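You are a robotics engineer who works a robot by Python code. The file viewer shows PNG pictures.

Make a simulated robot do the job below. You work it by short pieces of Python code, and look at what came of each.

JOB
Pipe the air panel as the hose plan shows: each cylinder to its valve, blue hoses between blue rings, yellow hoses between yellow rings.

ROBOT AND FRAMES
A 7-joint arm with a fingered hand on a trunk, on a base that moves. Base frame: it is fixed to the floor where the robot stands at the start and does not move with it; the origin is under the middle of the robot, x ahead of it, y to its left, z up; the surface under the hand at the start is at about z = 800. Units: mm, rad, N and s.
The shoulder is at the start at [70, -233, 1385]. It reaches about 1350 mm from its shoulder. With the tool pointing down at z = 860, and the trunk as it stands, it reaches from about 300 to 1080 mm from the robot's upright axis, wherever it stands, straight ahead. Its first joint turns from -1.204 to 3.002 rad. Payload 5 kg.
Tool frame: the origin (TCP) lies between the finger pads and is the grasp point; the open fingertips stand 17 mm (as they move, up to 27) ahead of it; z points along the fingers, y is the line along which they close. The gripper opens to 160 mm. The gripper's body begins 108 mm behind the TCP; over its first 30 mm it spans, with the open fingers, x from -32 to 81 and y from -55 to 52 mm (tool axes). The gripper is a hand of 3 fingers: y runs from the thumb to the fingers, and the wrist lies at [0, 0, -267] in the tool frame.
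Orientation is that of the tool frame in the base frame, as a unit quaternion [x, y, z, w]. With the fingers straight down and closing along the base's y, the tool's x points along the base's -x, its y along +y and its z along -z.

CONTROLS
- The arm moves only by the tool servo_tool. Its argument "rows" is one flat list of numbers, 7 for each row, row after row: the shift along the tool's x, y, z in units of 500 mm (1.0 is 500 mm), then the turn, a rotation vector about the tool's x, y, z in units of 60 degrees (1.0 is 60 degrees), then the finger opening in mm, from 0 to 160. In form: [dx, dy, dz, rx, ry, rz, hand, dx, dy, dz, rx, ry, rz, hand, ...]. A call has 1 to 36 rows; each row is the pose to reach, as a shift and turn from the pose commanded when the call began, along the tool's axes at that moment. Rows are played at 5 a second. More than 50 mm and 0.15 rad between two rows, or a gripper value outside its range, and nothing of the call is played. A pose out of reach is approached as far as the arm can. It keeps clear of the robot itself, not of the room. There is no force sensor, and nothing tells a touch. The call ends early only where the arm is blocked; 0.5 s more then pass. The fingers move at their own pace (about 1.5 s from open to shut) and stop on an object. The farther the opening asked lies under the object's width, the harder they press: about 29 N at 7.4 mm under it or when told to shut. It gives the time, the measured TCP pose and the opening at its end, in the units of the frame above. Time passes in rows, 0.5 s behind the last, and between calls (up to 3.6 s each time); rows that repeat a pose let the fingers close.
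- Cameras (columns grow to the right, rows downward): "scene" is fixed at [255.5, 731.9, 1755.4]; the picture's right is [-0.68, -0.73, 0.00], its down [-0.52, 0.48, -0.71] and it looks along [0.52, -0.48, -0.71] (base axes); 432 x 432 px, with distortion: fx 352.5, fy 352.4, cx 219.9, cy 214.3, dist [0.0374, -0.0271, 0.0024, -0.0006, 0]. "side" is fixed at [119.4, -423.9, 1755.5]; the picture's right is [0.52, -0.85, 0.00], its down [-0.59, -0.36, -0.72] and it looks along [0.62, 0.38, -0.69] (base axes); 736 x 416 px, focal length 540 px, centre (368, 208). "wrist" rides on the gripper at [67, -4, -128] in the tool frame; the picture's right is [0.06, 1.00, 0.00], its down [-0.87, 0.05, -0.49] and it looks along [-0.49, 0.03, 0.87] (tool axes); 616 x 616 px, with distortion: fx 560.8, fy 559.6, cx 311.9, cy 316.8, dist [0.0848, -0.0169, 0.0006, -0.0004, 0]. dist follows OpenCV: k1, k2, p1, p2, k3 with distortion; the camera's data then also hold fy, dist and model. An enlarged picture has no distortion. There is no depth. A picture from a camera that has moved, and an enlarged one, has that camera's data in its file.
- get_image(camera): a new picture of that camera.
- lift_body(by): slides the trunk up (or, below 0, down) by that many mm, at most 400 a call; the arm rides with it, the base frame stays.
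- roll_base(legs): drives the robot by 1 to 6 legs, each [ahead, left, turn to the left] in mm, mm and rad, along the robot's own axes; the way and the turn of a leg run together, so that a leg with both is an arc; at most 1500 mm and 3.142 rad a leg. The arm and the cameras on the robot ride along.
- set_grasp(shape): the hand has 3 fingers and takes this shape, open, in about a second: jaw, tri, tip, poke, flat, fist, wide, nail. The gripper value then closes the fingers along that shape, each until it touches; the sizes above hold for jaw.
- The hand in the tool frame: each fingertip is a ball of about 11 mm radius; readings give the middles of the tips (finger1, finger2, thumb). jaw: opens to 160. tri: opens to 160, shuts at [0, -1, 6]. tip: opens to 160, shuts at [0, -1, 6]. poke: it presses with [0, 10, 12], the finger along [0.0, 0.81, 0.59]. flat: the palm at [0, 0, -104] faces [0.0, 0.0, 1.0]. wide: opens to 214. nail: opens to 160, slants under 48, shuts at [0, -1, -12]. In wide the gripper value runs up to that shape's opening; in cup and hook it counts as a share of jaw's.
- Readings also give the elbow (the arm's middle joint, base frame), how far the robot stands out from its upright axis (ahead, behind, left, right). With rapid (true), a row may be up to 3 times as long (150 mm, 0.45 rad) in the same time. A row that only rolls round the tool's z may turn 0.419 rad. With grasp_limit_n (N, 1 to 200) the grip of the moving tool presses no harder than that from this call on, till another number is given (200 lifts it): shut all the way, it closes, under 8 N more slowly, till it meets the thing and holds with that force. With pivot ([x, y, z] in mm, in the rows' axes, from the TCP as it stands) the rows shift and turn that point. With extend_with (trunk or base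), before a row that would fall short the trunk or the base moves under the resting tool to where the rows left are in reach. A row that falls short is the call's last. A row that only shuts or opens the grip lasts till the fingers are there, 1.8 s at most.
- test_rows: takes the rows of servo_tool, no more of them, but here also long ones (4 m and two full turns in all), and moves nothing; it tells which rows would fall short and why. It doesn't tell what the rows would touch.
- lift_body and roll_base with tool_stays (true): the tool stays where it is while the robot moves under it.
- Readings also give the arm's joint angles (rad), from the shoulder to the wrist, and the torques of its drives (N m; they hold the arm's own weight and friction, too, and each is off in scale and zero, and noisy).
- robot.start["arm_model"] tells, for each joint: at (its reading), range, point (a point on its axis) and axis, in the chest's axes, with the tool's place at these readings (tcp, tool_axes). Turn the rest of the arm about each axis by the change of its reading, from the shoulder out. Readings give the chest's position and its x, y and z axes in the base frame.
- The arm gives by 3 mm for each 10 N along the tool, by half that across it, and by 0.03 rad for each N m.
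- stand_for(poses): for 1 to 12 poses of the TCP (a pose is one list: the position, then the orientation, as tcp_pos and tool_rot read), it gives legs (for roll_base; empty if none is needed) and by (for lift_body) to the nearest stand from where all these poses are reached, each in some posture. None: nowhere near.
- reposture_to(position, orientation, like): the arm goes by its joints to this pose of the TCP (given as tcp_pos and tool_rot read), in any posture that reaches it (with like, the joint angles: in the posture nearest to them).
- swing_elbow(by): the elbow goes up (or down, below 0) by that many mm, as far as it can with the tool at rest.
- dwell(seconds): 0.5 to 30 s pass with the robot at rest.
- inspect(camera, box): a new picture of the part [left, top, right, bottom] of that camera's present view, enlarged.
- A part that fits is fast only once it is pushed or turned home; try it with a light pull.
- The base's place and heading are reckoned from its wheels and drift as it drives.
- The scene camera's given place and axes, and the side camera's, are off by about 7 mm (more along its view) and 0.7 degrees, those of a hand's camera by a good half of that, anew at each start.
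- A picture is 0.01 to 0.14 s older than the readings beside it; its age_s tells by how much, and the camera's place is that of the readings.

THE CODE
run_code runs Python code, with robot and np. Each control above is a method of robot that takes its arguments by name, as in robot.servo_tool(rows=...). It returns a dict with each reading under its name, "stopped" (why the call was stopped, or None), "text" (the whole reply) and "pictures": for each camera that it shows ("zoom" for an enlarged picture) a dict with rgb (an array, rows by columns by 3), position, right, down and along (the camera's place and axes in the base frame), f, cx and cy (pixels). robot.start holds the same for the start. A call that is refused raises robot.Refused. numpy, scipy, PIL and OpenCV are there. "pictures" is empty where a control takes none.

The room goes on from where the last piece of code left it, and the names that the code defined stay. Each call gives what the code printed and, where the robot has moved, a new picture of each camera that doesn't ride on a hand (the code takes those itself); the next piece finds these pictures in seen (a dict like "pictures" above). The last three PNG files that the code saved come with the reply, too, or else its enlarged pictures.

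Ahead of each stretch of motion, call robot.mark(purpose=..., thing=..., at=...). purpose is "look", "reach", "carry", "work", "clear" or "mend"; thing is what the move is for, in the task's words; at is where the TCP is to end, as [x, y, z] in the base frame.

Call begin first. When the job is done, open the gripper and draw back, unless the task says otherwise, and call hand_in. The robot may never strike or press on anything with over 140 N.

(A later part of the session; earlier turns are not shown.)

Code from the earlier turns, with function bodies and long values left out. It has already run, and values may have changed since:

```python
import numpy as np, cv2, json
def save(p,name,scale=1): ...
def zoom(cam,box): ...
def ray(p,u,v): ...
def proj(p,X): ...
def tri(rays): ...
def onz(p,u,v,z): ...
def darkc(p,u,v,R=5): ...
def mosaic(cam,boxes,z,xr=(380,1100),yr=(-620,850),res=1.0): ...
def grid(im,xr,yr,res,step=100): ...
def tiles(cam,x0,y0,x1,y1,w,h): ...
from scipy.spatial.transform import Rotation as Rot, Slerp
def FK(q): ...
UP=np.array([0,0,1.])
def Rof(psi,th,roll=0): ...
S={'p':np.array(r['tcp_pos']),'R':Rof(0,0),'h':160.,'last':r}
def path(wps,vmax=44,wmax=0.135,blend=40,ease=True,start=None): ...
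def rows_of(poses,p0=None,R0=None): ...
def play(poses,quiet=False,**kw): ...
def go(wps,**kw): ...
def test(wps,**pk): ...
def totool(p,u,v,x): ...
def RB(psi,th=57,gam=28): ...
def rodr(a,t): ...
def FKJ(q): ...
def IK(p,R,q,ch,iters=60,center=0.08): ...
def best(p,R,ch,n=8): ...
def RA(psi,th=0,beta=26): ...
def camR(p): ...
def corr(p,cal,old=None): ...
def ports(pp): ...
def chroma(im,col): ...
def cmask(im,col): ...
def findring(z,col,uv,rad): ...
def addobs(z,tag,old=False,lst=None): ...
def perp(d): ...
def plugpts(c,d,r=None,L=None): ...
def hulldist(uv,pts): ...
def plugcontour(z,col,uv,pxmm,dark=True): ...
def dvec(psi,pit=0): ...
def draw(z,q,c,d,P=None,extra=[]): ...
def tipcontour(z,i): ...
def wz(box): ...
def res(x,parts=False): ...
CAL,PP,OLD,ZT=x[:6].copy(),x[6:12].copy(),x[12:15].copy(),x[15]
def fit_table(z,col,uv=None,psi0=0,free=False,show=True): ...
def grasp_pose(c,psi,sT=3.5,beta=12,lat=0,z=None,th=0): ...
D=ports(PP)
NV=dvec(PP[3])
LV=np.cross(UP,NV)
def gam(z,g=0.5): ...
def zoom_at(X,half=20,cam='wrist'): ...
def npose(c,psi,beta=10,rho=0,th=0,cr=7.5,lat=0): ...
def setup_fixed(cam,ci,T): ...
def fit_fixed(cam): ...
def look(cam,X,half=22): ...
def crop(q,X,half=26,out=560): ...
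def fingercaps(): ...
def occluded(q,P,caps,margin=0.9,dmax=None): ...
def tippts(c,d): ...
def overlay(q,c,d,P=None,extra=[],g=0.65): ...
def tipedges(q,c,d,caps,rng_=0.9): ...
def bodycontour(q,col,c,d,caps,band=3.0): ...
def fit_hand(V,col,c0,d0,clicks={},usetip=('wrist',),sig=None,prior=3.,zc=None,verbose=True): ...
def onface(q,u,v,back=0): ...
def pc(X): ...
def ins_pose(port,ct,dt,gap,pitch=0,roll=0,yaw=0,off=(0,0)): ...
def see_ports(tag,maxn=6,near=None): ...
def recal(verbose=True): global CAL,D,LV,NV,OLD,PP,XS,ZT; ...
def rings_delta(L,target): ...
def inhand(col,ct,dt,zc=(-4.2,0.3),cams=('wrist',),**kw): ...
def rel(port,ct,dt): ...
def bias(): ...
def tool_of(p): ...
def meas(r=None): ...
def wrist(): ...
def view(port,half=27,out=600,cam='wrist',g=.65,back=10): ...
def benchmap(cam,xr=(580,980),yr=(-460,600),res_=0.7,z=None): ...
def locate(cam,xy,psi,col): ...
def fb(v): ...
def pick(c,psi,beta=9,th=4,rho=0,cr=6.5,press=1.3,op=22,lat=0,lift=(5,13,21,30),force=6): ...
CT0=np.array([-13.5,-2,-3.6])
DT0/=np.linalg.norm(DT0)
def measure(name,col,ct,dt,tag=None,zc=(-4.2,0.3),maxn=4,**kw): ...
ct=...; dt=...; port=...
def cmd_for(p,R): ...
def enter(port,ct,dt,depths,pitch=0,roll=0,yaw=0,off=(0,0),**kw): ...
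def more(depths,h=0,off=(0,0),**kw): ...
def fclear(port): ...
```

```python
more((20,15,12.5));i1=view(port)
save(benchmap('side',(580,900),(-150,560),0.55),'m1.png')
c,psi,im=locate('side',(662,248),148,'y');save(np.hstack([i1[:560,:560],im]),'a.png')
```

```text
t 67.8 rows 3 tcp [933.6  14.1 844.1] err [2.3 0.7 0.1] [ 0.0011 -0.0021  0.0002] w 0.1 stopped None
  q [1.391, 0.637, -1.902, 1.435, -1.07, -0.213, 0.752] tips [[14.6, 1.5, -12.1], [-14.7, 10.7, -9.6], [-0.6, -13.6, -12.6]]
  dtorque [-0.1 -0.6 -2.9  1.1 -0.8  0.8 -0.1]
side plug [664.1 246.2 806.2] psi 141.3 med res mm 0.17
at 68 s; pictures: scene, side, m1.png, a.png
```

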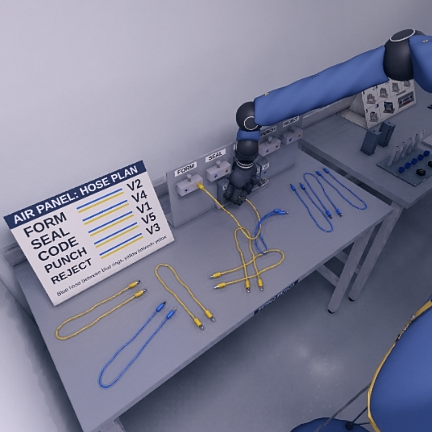

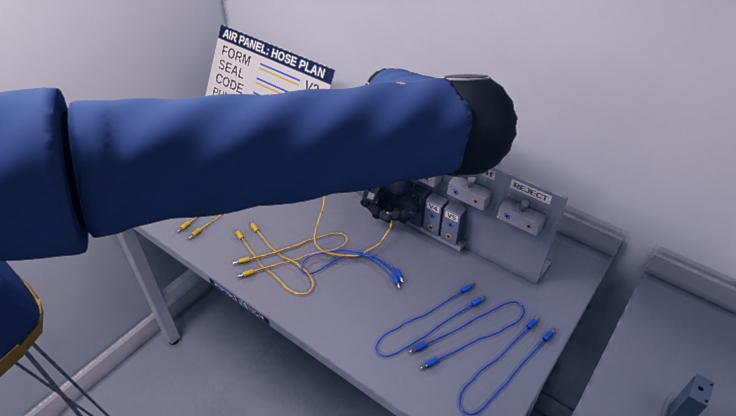

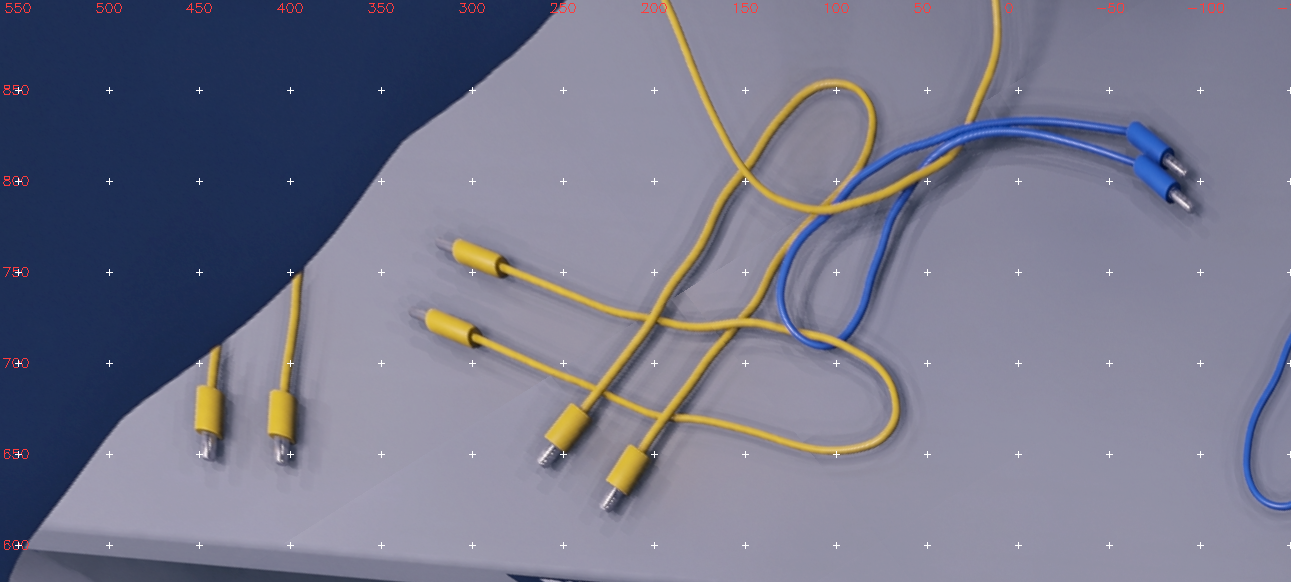

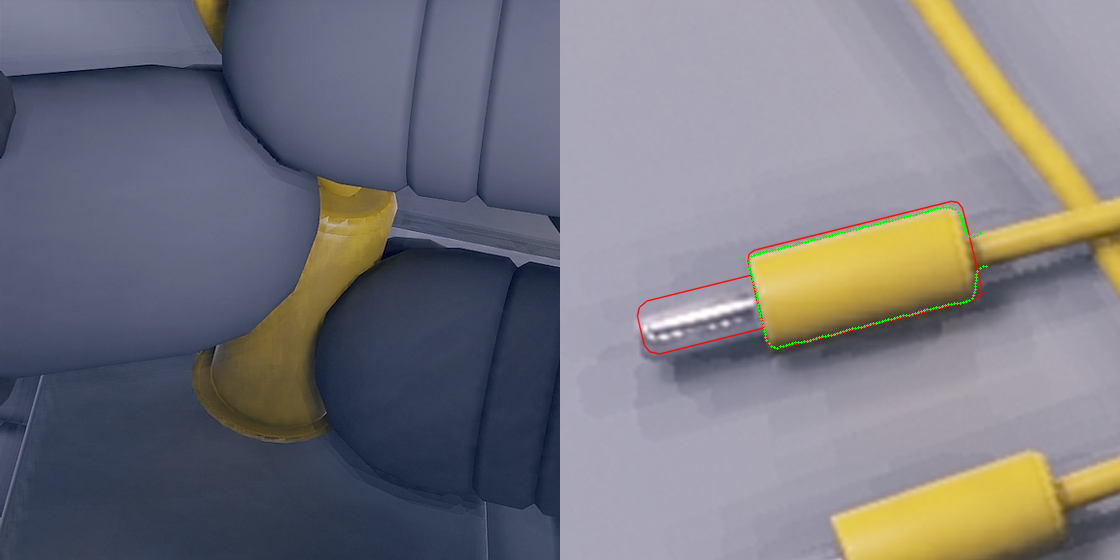

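```python
def release(what,op=22):
    p0,R0=S['ins'];p1=p0+NV*14.5
    robot.mark(purpose='clear',thing=what,at=(p1-R0[:,2]*28-NV*8).round().tolist())
    play([(p1,R0,op)],quiet=True)
    return [(p1-R0[:,2]*26-NV*6,R0,op)]
def yawpath(Ra,Rb,dpsi):
    """intermediate orientation half way round when turning by dpsi degrees about z"""
    Z_=lambda a:Rot.from_rotvec([0,0,np.radians(a)]).as_matrix()
    return lambda t:Z_(dpsi*t)@Slerp([0,1],Rot.from_matrix([Ra,Z_(-dpsi)@Rb]))(t).as_matrix()
def heading(R): return np.degrees(np.arctan2(-R[1,0],-R[0,0]))
def route(pts,Rb,h,dpsi=None,Ra=None,start=None,t0=0.0,t1=1.0):
    """waypoints through pts, turning evenly from Ra to Rb on the way"""
    Ra=S['R'] if Ra is None else Ra;start=S['p'] if start is None else start
    if dpsi is None: dpsi=(heading(Rb)-heading(Ra)+180)%360-180
    f=yawpath(Ra,Rb,dpsi);P_=[np.array(start,float)]+[np.array(p,float) for p in pts]
    s=np.cumsum([np.linalg.norm(b-a) for a,b in zip(P_,P_[1:])]);s/=s[-1]
    return [(p,f(float(np.clip((t-t0)/(t1-t0),0,1))),h) for p,t in zip(P_[1:],s)]
def safe_go(wp,**kw):
    pk={k:kw[k] for k in ('vmax','wmax','blend') if k in kw}
    t=test(wp,**pk)
    if 'fall short' in t['text']: raise RuntimeError('out of reach')
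    return go(wp,**kw)
GP=dict(beta=9,th=4,rho=-8,cr=6.5)
pG,RG=npose(c,psi,**GP)
w0=release('yellow plug in V2')
robot.mark(purpose='reach',thing='yellow hose for CODE-V1, first end',at=pG.round().tolist())
wp=w0+route([(865,25,915),(720,170,905),pG+UP*45],RG,22,start=w0[-1][0],t0=0.1)
safe_go(wp,blend=35)
c2,psi2,im2=locate('wrist',c[:2],psi,'y');save(im2,'a.png');save(gam(wrist(),.7),'w.png')
save(view(D['V2y'],cam='scene',half=40),'b.png')
```

```text
every row is in reach
fingertips at the last pose, as now bent (base frame): [[678.0, 212.0, 858.0], [652.0, 227.0, 860.0], [686.0, 258.0, 855.0]]
t 73.4 rows 22 tcp [672.7 238.3 845.4] err [-0.9  1.2  0.7] [0.0008 0.0004 0.001 ] w 22.7 stopped None
  q [1.522, 0.335, -2.166, 1.845, -1.08, -0.087, -1.15] tips [[15.3, 21.2, -12.6], [-15.1, 21.8, -12.2], [-0.3, -23.3, -12.9]]
wrist plug [664.9 250.  806.2] psi 142.1 med res mm 0.06
at 73 s; pictures: scene, side, a.png, w.png, b.png
```

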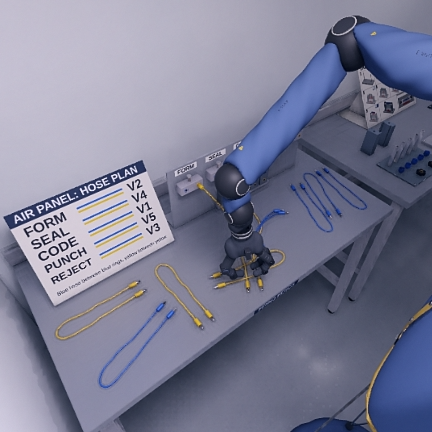

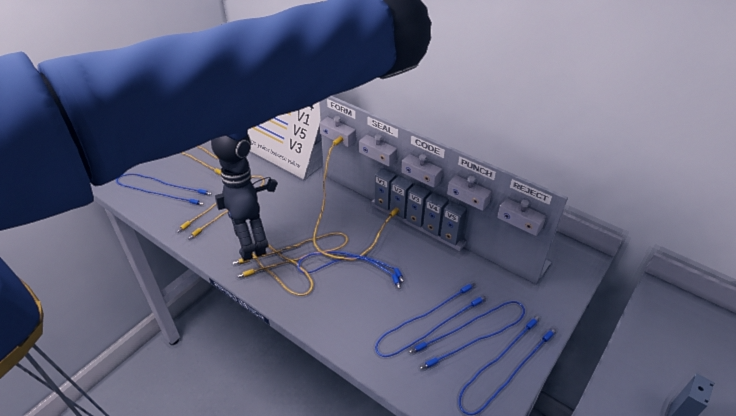

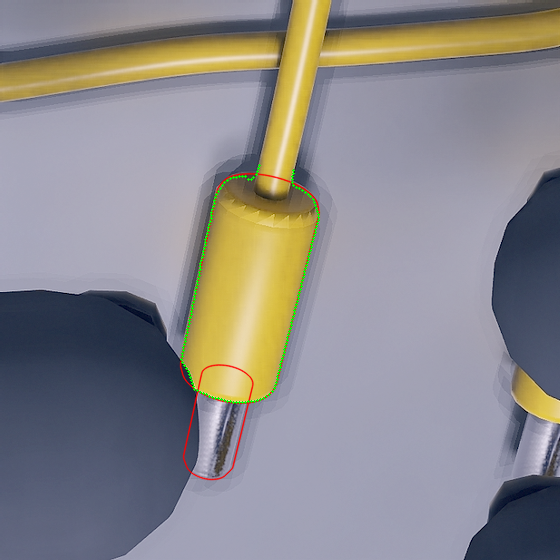

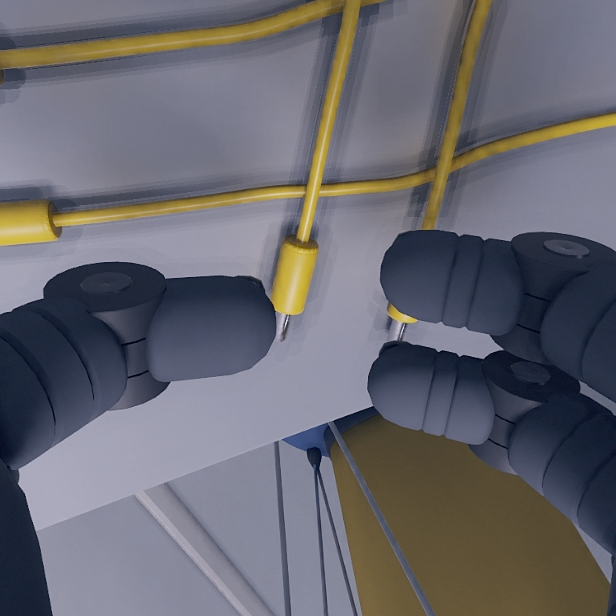

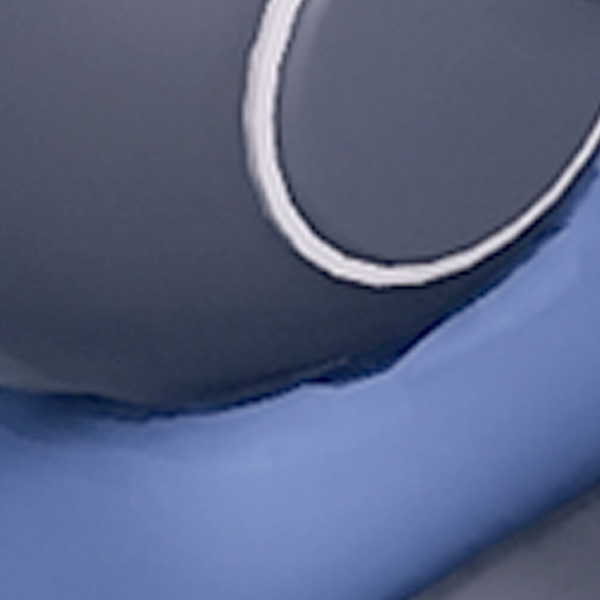

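```python
def down(c,psi,beta=9,th=0,rho=0,cr=6.5,press=1.3,op=22,lat=0,dz=0):
    p,R=npose(c,psi,beta=beta,th=th,rho=rho,cr=cr,lat=lat)
    bp=S['p']-meas()[0];p[:2]+=bp[:2]
    low=lambda g:max((R@np.array(v))[2]*-1 for v in ([22,g-1.5,0],[-22,g-1.5,0],[7,-g-1.5,0],[-7,-g-1.5,0]))
    pa=p.copy();pa[2]=ZT-0.5+low(op/2+2)-0.3+dz;pb=p.copy();pb[2]=ZT-0.5+low(4.5)-press+dz
    ps=path([(pa+UP*16,R,op),(pa,R,op)],vmax=22,blend=10) if S['p'][2]>pa[2]+22 else path([(pa,R,op)],vmax=12)
    return ps,pb,R
ps,pb,R=down(c2,psi2,th=0,rho=-8)
play(ps);print(S['last']['joint torques'])
c3,psi3,im=locate('wrist',c2[:2],psi2,'y');save(gam(wz([170,150,490,470]),.65),'a.png',1.2)
```

```text
t 74.7 rows 4 tcp [675.9 238.2 802.6] err [0.9 0.1 1.2] [-0.0001  0.0033  0.0002] w 22.9 stopped None
  q [1.471, 0.288, -2.201, 1.799, -1.075, -0.182, -1.14] tips [[15.3, 21.2, -12.6], [-15.1, 21.8, -12.2], [0.2, -23.6, -12.8]]
[37.38, -0.65, 21.79, 3.1, 0.03, 0.08, -0.15]
wrist plug [665.5 249.6 806.2] psi 141.5 med res mm 0.06
at 75 s; pictures: scene, side, a.png
```

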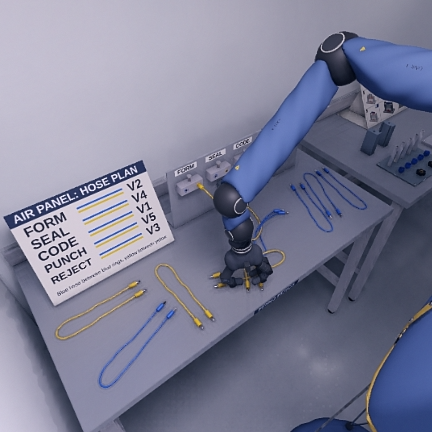

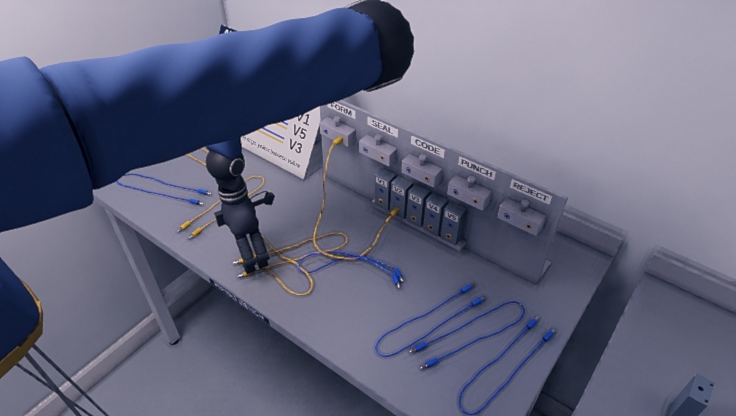

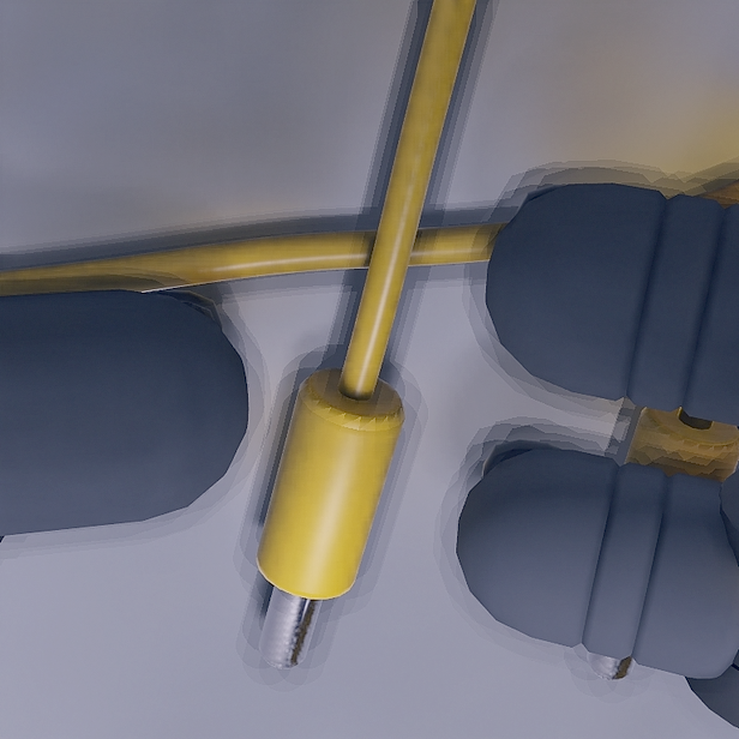

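```python
def shut_lift(pb,R,what,to,lift=(5,13,22,32),force=6):
    play([(pb,R,S['h']),(pb,R,0),(pb,R,0)],grasp_limit_n=force)
    t=np.array(S['last']['fingertips']);gap=t[1,1]-t[2,1];print('pinch gap %.1f'%gap)
    if gap<20: return False
    robot.mark(purpose='carry',thing=what,at=(D[to]-NV*25).round().tolist())
    play([(pb+UP*dz,R,0) for dz in lift]);t=np.array(S['last']['fingertips']);gap=t[1,1]-t[2,1];print('pinch gap %.1f'%gap)
    return gap>20
ok=shut_lift(pb,R,'yellow hose, first end to V1','V1y')
if ok: ct,dt,im,V=inhand('y',CT0,DT0);save(im,'a.png')
save(gam(wrist(),.7),'w.png')
```

```text
t 76.3 rows 3 tcp [674.6 237.1 800.6] err [-0.4 -1.   1.4] [-0.0001  0.0033  0.0002] w 2.7 stopped None
  q [1.468, 0.286, -2.201, 1.796, -1.075, -0.182, -1.141] tips [[14.4, 10.1, -11.9], [-15.5, 10.0, -12.0], [0.2, -15.0, -14.1]]
pinch gap 25.0
t 77.8 rows 4 tcp [674.4 237.6 831.5] err [-0.6 -0.5  0.3] [-0.0001  0.0033  0.0002] w 0.4 stopped None
  q [1.506, 0.3, -2.18, 1.841, -1.105, -0.164, -1.115] tips [[14.3, 7.4, -12.9], [-14.4, 9.9, -10.6], [-0.1, -13.7, -12.8]]
pinch gap 23.6
in hand c [-15.41  -3.82  -4.48] beta 15.7 dip -1.0 tip [-39.96 -10.71  -4.93] z@pinch -4.3 | world yaw 135.4 pitch -1.1 off [[-0.0, 0.0]]
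at 78 s; pictures: scene, side, a.png, w.png
```

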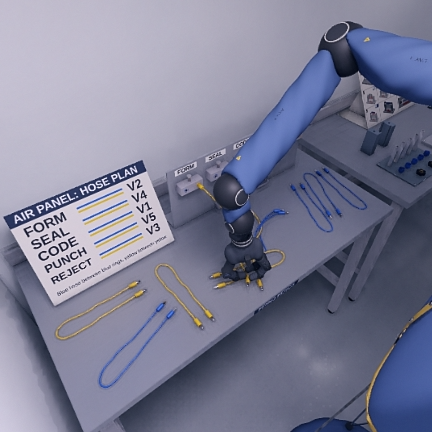

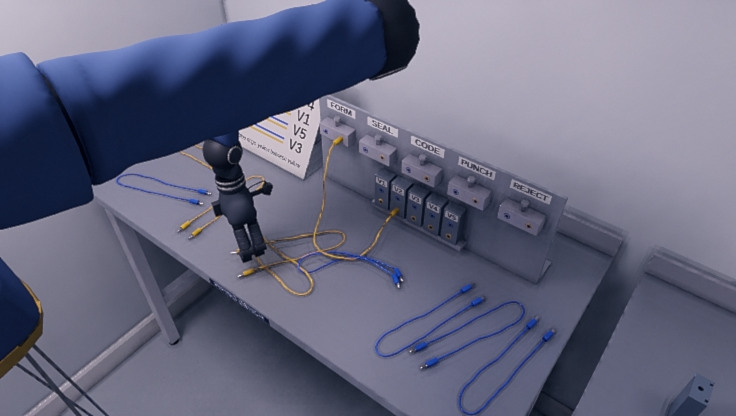

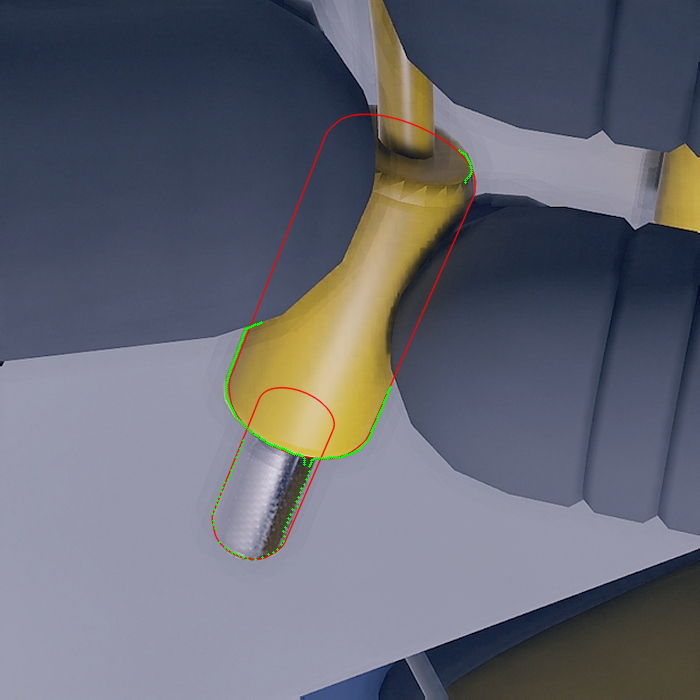

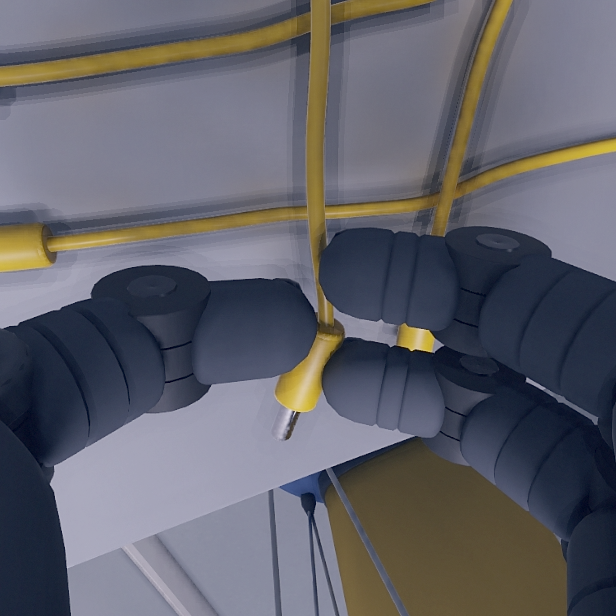

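```python
def tilt_of(R): return np.degrees(np.arcsin(R[:,2]@NV))
pI,RI=ins_pose(D['V1y'],ct,dt,14,pitch=7,roll=-8);print(tilt_of(RI))
wp=route([(700,215,875),(800,110,885),pI-NV*45+UP*8],RI,0)+[(pI,RI,0)]
safe_go(wp,vmax=35,blend=30,grasp_limit_n=200)
port,ct,dt,im=measure('V1y','y',ct,dt);save(im,'a.png');save(gam(wrist(),.7),'w.png',1.2)
save(gam(zoom('scene',[170,140,320,290]),.7),'c.png',2)
```

```text
5.913002691262445
every row is in reach
fingertips at the last pose, as now bent (base frame): [[889.0, 70.0, 850.0], [919.0, 77.0, 850.0], [908.0, 51.0, 855.0]]
t 82.6 rows 22 tcp [906.5  64.3 838.9] err [ 0.1  1.2 -0.6] [0.0002 0.0025 0.0009] w 0.0 stopped None
  q [1.403, 0.532, -1.936, 1.459, -1.182, -0.262, 0.773] tips [[15.1, 3.1, -13.9], [-15.1, 10.7, -11.9], [-1.0, -12.3, -13.4]]
   V1y seen minus model on face (left,up): [-0.55 -0.87]
   V1b seen minus model on face (left,up): [-0.71 -0.8 ]
in hand c [-14.88  -3.14  -4.42] beta 20.5 dip -2.6 tip [-38.74 -12.08  -5.59] z@pinch -4.1 | world yaw -9.7 pitch 9.0 off [[0.0, -0.0]]
port shift [-0.32 -0.59 -0.6 ]
tip vs port: depth -15.6 left -0.34 up -0.08 | yaw -4.6 pitch 9.0
at 83 s; pictures: scene, side, a.png, w.png, c.png
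```

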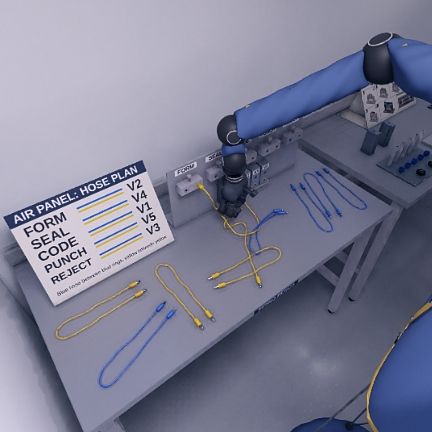

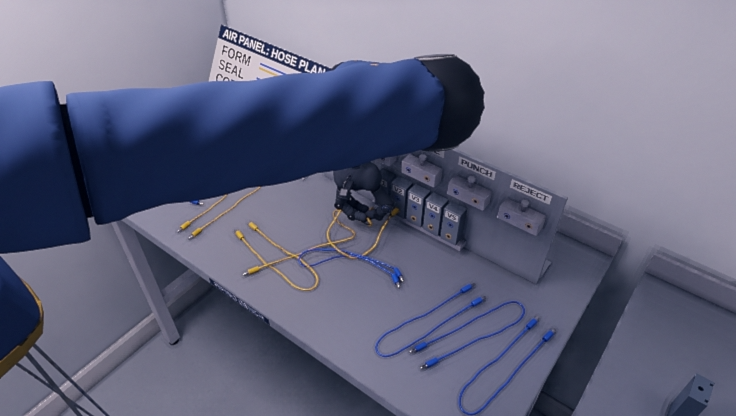

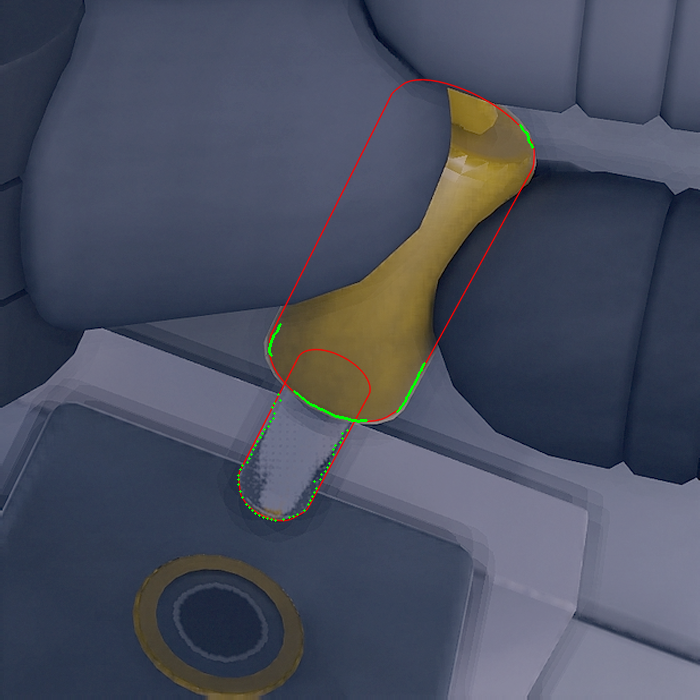

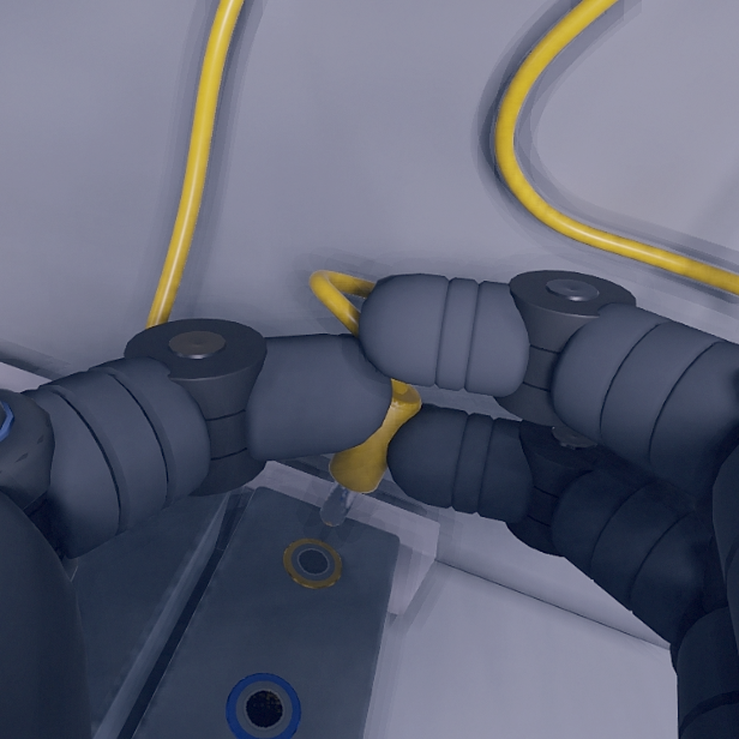

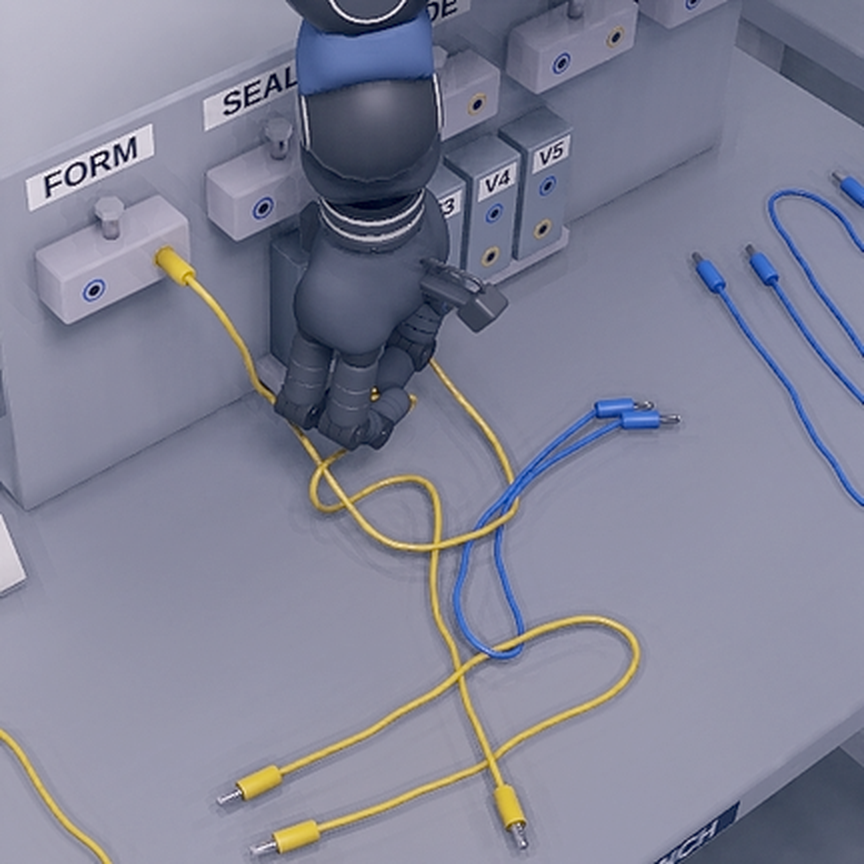

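```python
qw=corr(wrist(),CAL)
print([totool(qw,u/1.2,v/1.2,x_).round(1) for u,v,x_ in ((197,345,13),(-25,425,14),(568,291,27))])
def sdbox(P,lo,hi):
    d=np.maximum(lo-P,P-hi);return np.linalg.norm(np.maximum(d,0),axis=1)+np.minimum(d.max(1),0)
BOX=[(np.array([0,96-48*i-20,-17.]),np.array([37,96-48*i+20,85.])) for i in range(5)]+[(np.array([0,240-120*i-43,118.]),np.array([37,240-120*i+43,159.])) for i in range(5)]
BOX+=[(np.array([9,240-120*i-9,159.]),np.array([26,240-120*i+9,178.])) for i in range(5)]+[(np.array([37,-310,-48.]),np.array([45,310,210.]))]
DONE={'FORMy','V2y'}
def handpts(op=0):
    e=op/2*0.85 if op else 0;G={}
    def cap(a,b,n=6): return np.array([np.array(a)+(np.array(b)-np.array(a))*t for t in np.linspace(0,1,n)])
    G['thumb']=(np.vstack([cap([0,-12.5-e,-13],[0,-36.5-e,-20]),cap([0,-36.5-e,-20],[0,-57-e*.7,-46]),cap([0,-57-e*.7,-46],[0,-42,-105],8)]),12.5)
    for nm,x_,y0 in (('front',-15,11),('rear',15,2.5 if not op else 11)):
        G[nm]=(np.vstack([cap([x_,y0+e,-11.5],[x_,y0+23.5+e,-19.5]),cap([x_,y0+23.5+e,-19.5],[x_,y0+43+e*.7,-46]),cap([x_,y0+43+e*.7,-46],[x_,40,-105],8)]),11.3)
    G['palm']=(np.array([[x_,y_,z_] for x_ in (-21,21) for y_ in np.linspace(-43,40,9) for z_ in np.linspace(-118,-155,6)]),12.)
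    G['box']=(np.array([[-44,y_,z_] for y_ in (-8,0,8) for z_ in (-128,-140,-153)],float),3.)
    G['wrist']=(cap([0,0,-175],[0,0,-270]),42.)
    return G
def clearance(p,R,name,op=0):
    out={}
    for k,(P,r_) in handpts(op).items():
        Q=pc(p+P@R.T);m=min(sdbox(Q,lo,hi).min() for lo,hi in BOX)-r_;mp=99
        for n in DONE-{name}:
            o=pc(D[n]);t=np.clip(Q[:,0],-25,0);dd=np.linalg.norm(Q-np.stack([t,np.full_like(t,o[1]),np.full_like(t,o[2])],1),axis=1)-6-r_;mp=min(mp,dd.min())
        out[k]=(round(float(m),1),round(float(mp),1))
    return out
def fullpose(name,ct,dt,**kw): return ins_pose(D[name],ct,dt,-14,**kw)
print('V2y as done',clearance(*ins_pose(D['V2y'],np.array([-13.25,-1.97,-3.52]),np.array([-.987,-.137,.085]),-14.5,pitch=2,roll=-3),'V2y'))
for kw in (dict(pitch=9,yaw=-4.6,roll=-8),dict(pitch=6,yaw=-5,roll=-4),dict(pitch=6,yaw=-5,roll=-8),dict(pitch=6,yaw=-8,roll=-4),dict(pitch=8,yaw=-5,roll=-4),dict(pitch=6,yaw=0,roll=-4)):
    print(kw,clearance(*fullpose('V1y',ct,dt,**kw),'V1y'))
```

```text
[array([ 13. , -36.1, -20.9]), array([ 14. , -58.3, -50.2]), array([ 27. ,  27. , -20.1])]
V2y as done {'thumb': (8.8, 99.0), 'front': (0.7, 99.0), 'rear': (29.0, 99.0), 'palm': (-0.3, 99.0), 'box': (5.4, 99.0), 'wrist': (5.2, 99.0)}
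{'pitch': 9, 'yaw': -4.6, 'roll': -8} {'thumb': (3.5, 5.3), 'front': (3.9, 47.4), 'rear': (30.7, 34.3), 'palm': (-5.2, 32.9), 'box': (-8.1, 66.4), 'wrist': (0.7, 47.8)}
{'pitch': 6, 'yaw': -5, 'roll': -4} {'thumb': (1.3, 3.8), 'front': (3.9, 47.2), 'rear': (30.6, 34.1), 'palm': (-8.8, 43.2), 'box': (-14.2, 77.4), 'wrist': (-6.2, 59.4)}
{'pitch': 6, 'yaw': -5, 'roll': -8} {'thumb': (1.4, 6.5), 'front': (3.7, 47.6), 'rear': (30.6, 34.7), 'palm': (-11.4, 33.0), 'box': (-15.2, 67.4), 'wrist': (-7.6, 47.7)}
{'pitch': 6, 'yaw': -8, 'roll': -4} {'thumb': (3.8, 5.0), 'front': (3.0, 48.7), 'rear': (30.5, 36.8), 'palm': (-8.3, 41.3), 'box': (-15.1, 77.2), 'wrist': (-7.1, 56.9)}
{'pitch': 8, 'yaw': -5, 'roll': -4} {'thumb': (2.8, 3.1), 'front': (4.0, 47.2), 'rear': (30.7, 34.0), 'palm': (-5.3, 42.8), 'box': (-9.6, 76.7), 'wrist': (-0.8, 59.2)}
{'pitch': 6, 'yaw': 0, 'roll': -4} {'thumb': (-3.2, 2.0), 'front': (5.2, 44.6), 'rear': (30.4, 29.5), 'palm': (-9.4, 46.9), 'box': (-12.7, 78.0), 'wrist': (-4.9, 63.7)}
at 83 s; pictures: none, as the robot has not moved
```

```python
robot.mark(purpose='work',thing='push the yellow plug into V1',at=(S['p']+NV*29).round().tolist())
enter(port,ct,dt,(-8,-2,2,6.5),pitch=9,roll=-6,yaw=-3.5,off=(-0.1,0.3))
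rel(port,ct,dt);ct2,dt2,im,V=inhand('y',ct,dt,usetip=());save(np.hstack([im,gam(V[0],.65)]),'a.png')
```

```text
t 83.9 rows 4 tcp [927.3  60.9 838.5] err [-1.1  0.3 -1.4] [-0.0021 -0.0016  0.0022] w 0.0 stopped None
  q [1.401, 0.522, -1.93, 1.407, -1.164, -0.243, 0.71] tips [[15.1, 3.1, -13.9], [-14.9, 9.8, -11.1], [-1.0, -12.3, -13.4]]
  dtorque [ 1.   1.9  1.7 -1.5  0.1 -0.9  0.1]
tip vs port: depth 5.4 left 0.67 up 0.16 | yaw -3.3 pitch 9.0
in hand c [-14.28  -3.19  -4.18] beta 20.8 dip 0.1 tip [-38.12 -12.24  -4.12] z@pinch -4.2 | world yaw -9.0 pitch 6.3 off [[-0.0, -0.0]]
at 85 s; pictures: scene, side, a.png
```

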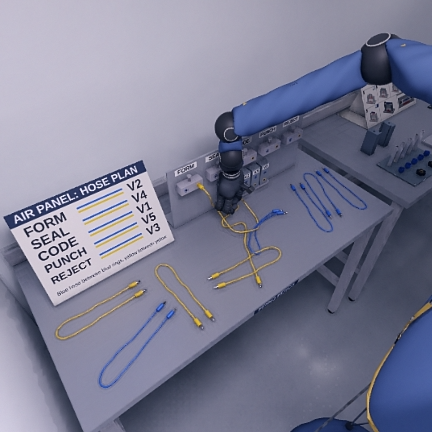

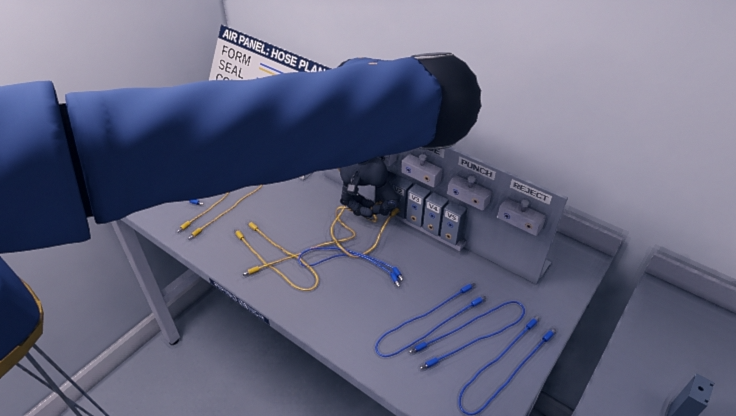

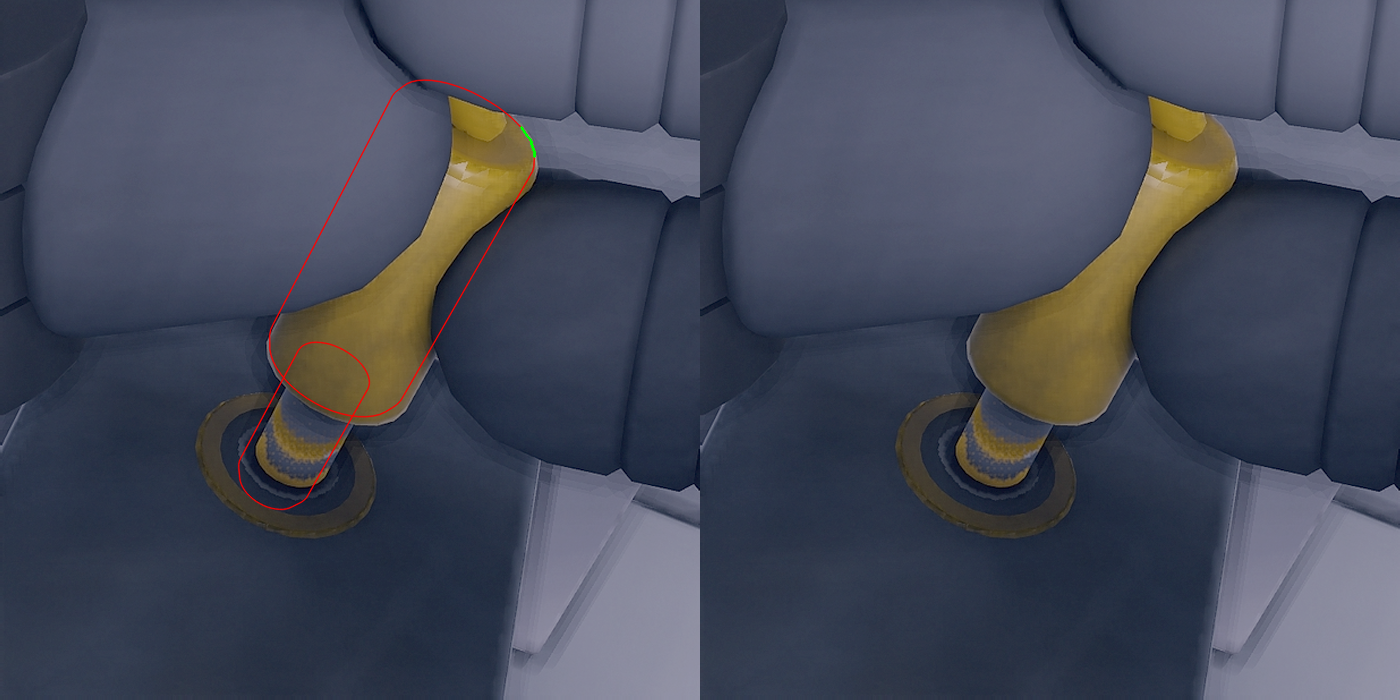

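```python
def virt(ct,dt,beta,dip):
    pin=ct+dt*(-7.5-ct[0])/dt[0];s=np.linalg.norm(ct-pin)
    b,dp=np.radians(beta),np.radians(dip);d=np.array([-np.cos(b)*np.cos(dp),-np.sin(b)*np.cos(dp),np.sin(dp)])
    return pin+d*s,d
cv,dv=virt(ct,dt,18,11)
print(clearance(*fullpose('V1y',cv,dv,roll=-5),'V1y'))
pA,RA_=S['ins'];pm0_,Rm0_=ins_pose(port,ct,dt,0,pitch=9,roll=-6,yaw=-3.5,off=(-0.1,0.3));pn,Rn=ins_pose(port,cv,dv,0,roll=-5)
pB=pA+(pn-pm0_);RB_=(Rn@Rm0_.T)@RA_
sl=Slerp([0,1],Rot.from_matrix([RA_,RB_]))
play([(pA+(pB-pA)*t+NV*k,sl(t).as_matrix(),0) for t,k in ((.33,8),(.67,10),(1,12))]);S['ins']=(pB,RB_)
print((np.array(S['last']['joint torques'])-S['tq0']).round(1));rel(port,cv,dv);save(view(port),'a.png')
```

```text
{'thumb': (4.7, 2.4), 'front': (6.0, 44.5), 'rear': (31.4, 30.1), 'palm': (7.3, 58.9), 'box': (3.7, 88.2), 'wrist': (17.6, 77.9)}
t 89.5 rows 3 tcp [931.8  59.7 842. ] err [-2.   1.3 -2. ] [-0.0064  0.01    0.0085] w 0.0 stopped None
  q [1.393, 0.606, -1.913, 1.491, -1.035, -0.29, 0.639] tips [[15.3, 3.1, -13.2], [-14.4, 11.4, -10.8], [-1.0, -12.3, -13.4]]
[ 3.9  1.8  6.3 -2.6  0.9 -1.5  0. ]
tip vs port: depth 11.6 left -0.33 up -1.51 | yaw 0.2 pitch -0.3
at 90 s; pictures: scene, side, a.png
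```

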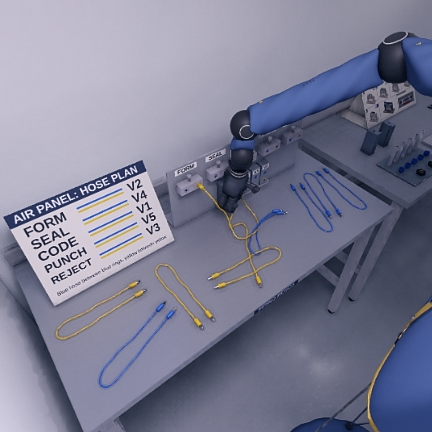

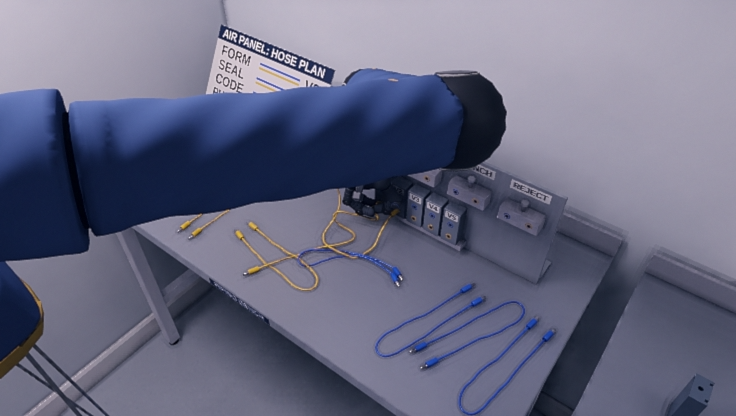

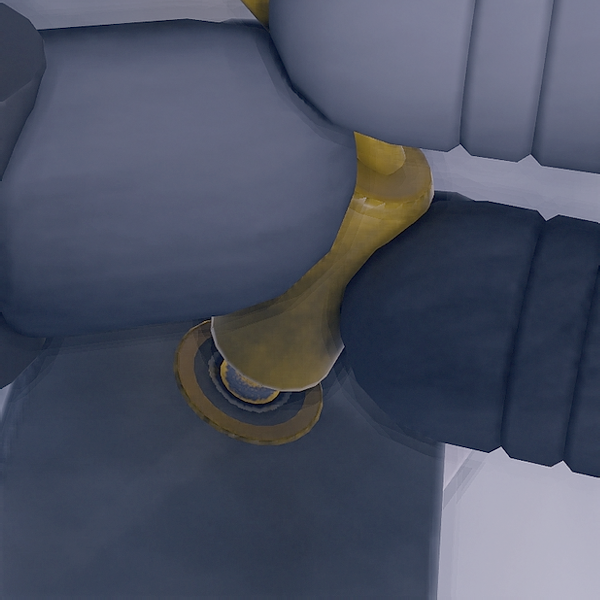

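```python
more((15,18,20),off=(0,0.5));rel(port,cv,dv);fclear(port);save(view(port),'a.png')
```

```text
t 90.5 rows 3 tcp [938.6  57.2 842.9] err [-3.2 -0.5 -1.6] [-0.0044  0.0102  0.0087] w 0.0 stopped None
  q [1.393, 0.6, -1.911, 1.473, -1.033, -0.281, 0.627] tips [[15.3, 3.1, -13.2], [-14.4, 11.4, -10.8], [-0.3, -11.0, -12.9]]
  dtorque [ 6.1  2.3  7.7 -4.5  1.6 -2.7  0.1]
tip vs port: depth 17.9 left 0.69 up -0.88 | yaw 0.2 pitch -0.3
front finger to face 3.0
at 91 s; pictures: scene, side, a.png
```

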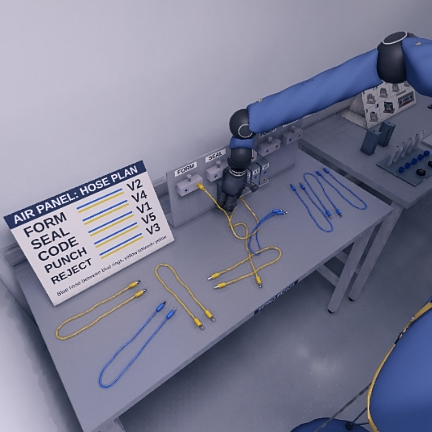

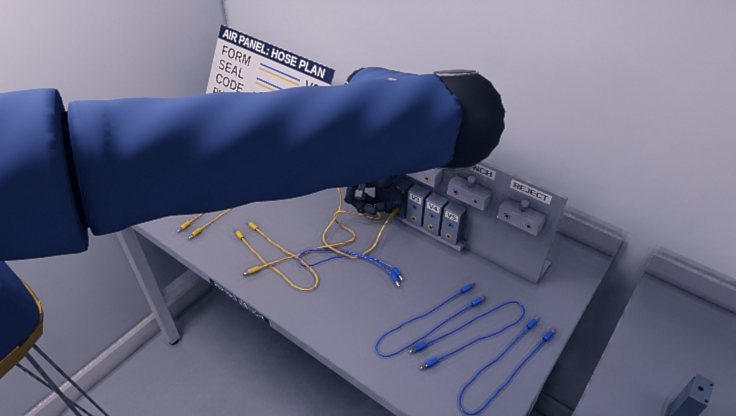

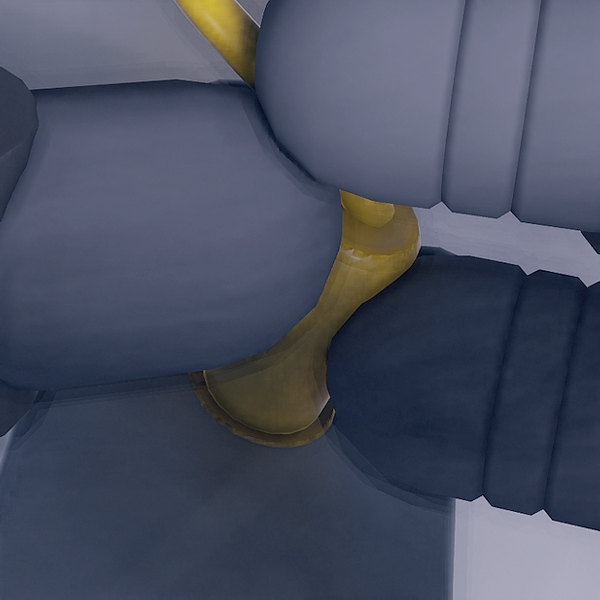

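```python
more((22,18,14.5),off=(0,0));i1=view(port,half=18);DONE.add('V1y')
save(benchmap('side',(580,960),(-300,500),0.55),'m1.png');save(i1,'a.png')
```

```text
t 91.3 rows 3 tcp [938.6  57.3 842.5] err [ 2.3 -0.9 -1.5] [-0.0034  0.0042  0.0049] w 0.0 stopped None
  q [1.391, 0.604, -1.909, 1.48, -1.03, -0.29, 0.63] tips [[15.3, 3.1, -13.2], [-14.4, 11.4, -10.8], [-0.3, -11.0, -12.9]]
  dtorque [-0.3  2.1  2.3  0.8 -0.7 -0.   0. ]
at 91 s; pictures: scene, side, m1.png, a.png
```

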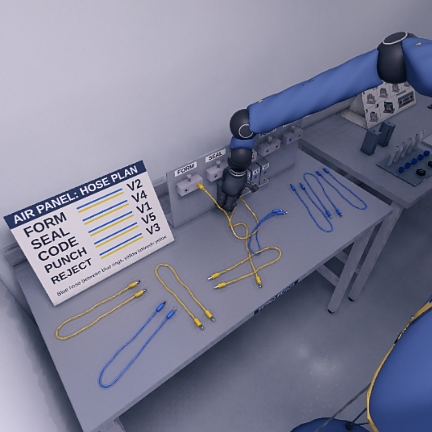

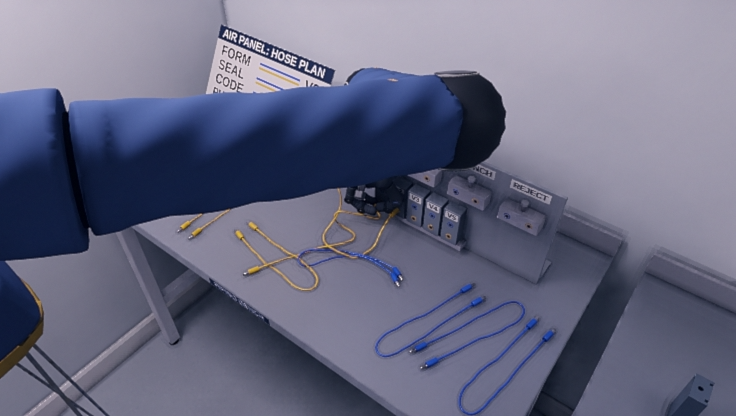

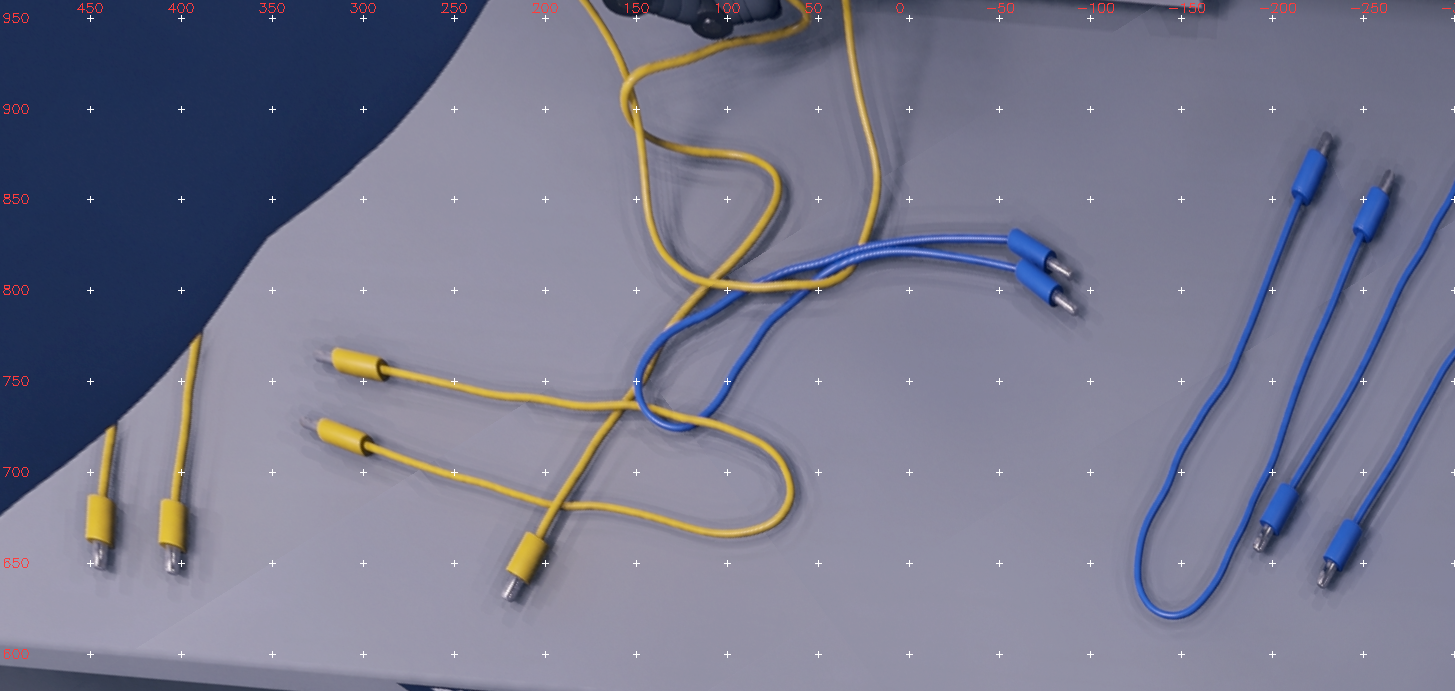

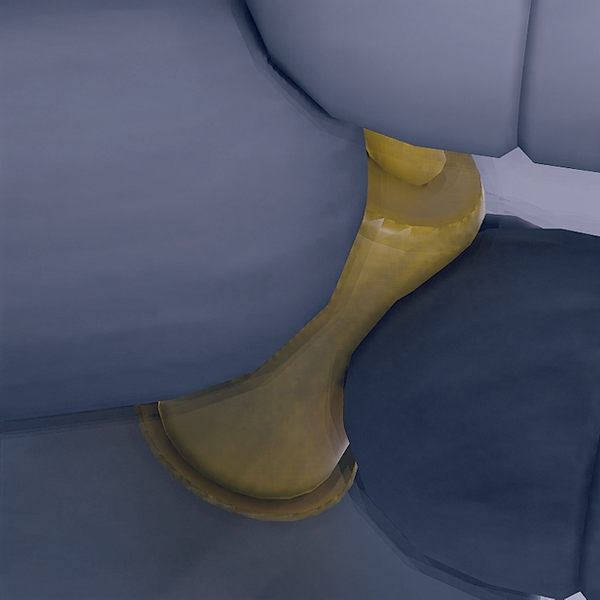

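```python
X=np.array([812,-66,ZT+6])
VV=[crop(look(cam,X,half=45),X,half=45,out=700) for cam in ('side','scene')]
save(np.hstack([gam(q,.7) for q in VV]),'a.png')
```

```text
at 91 s; pictures: a.png
```

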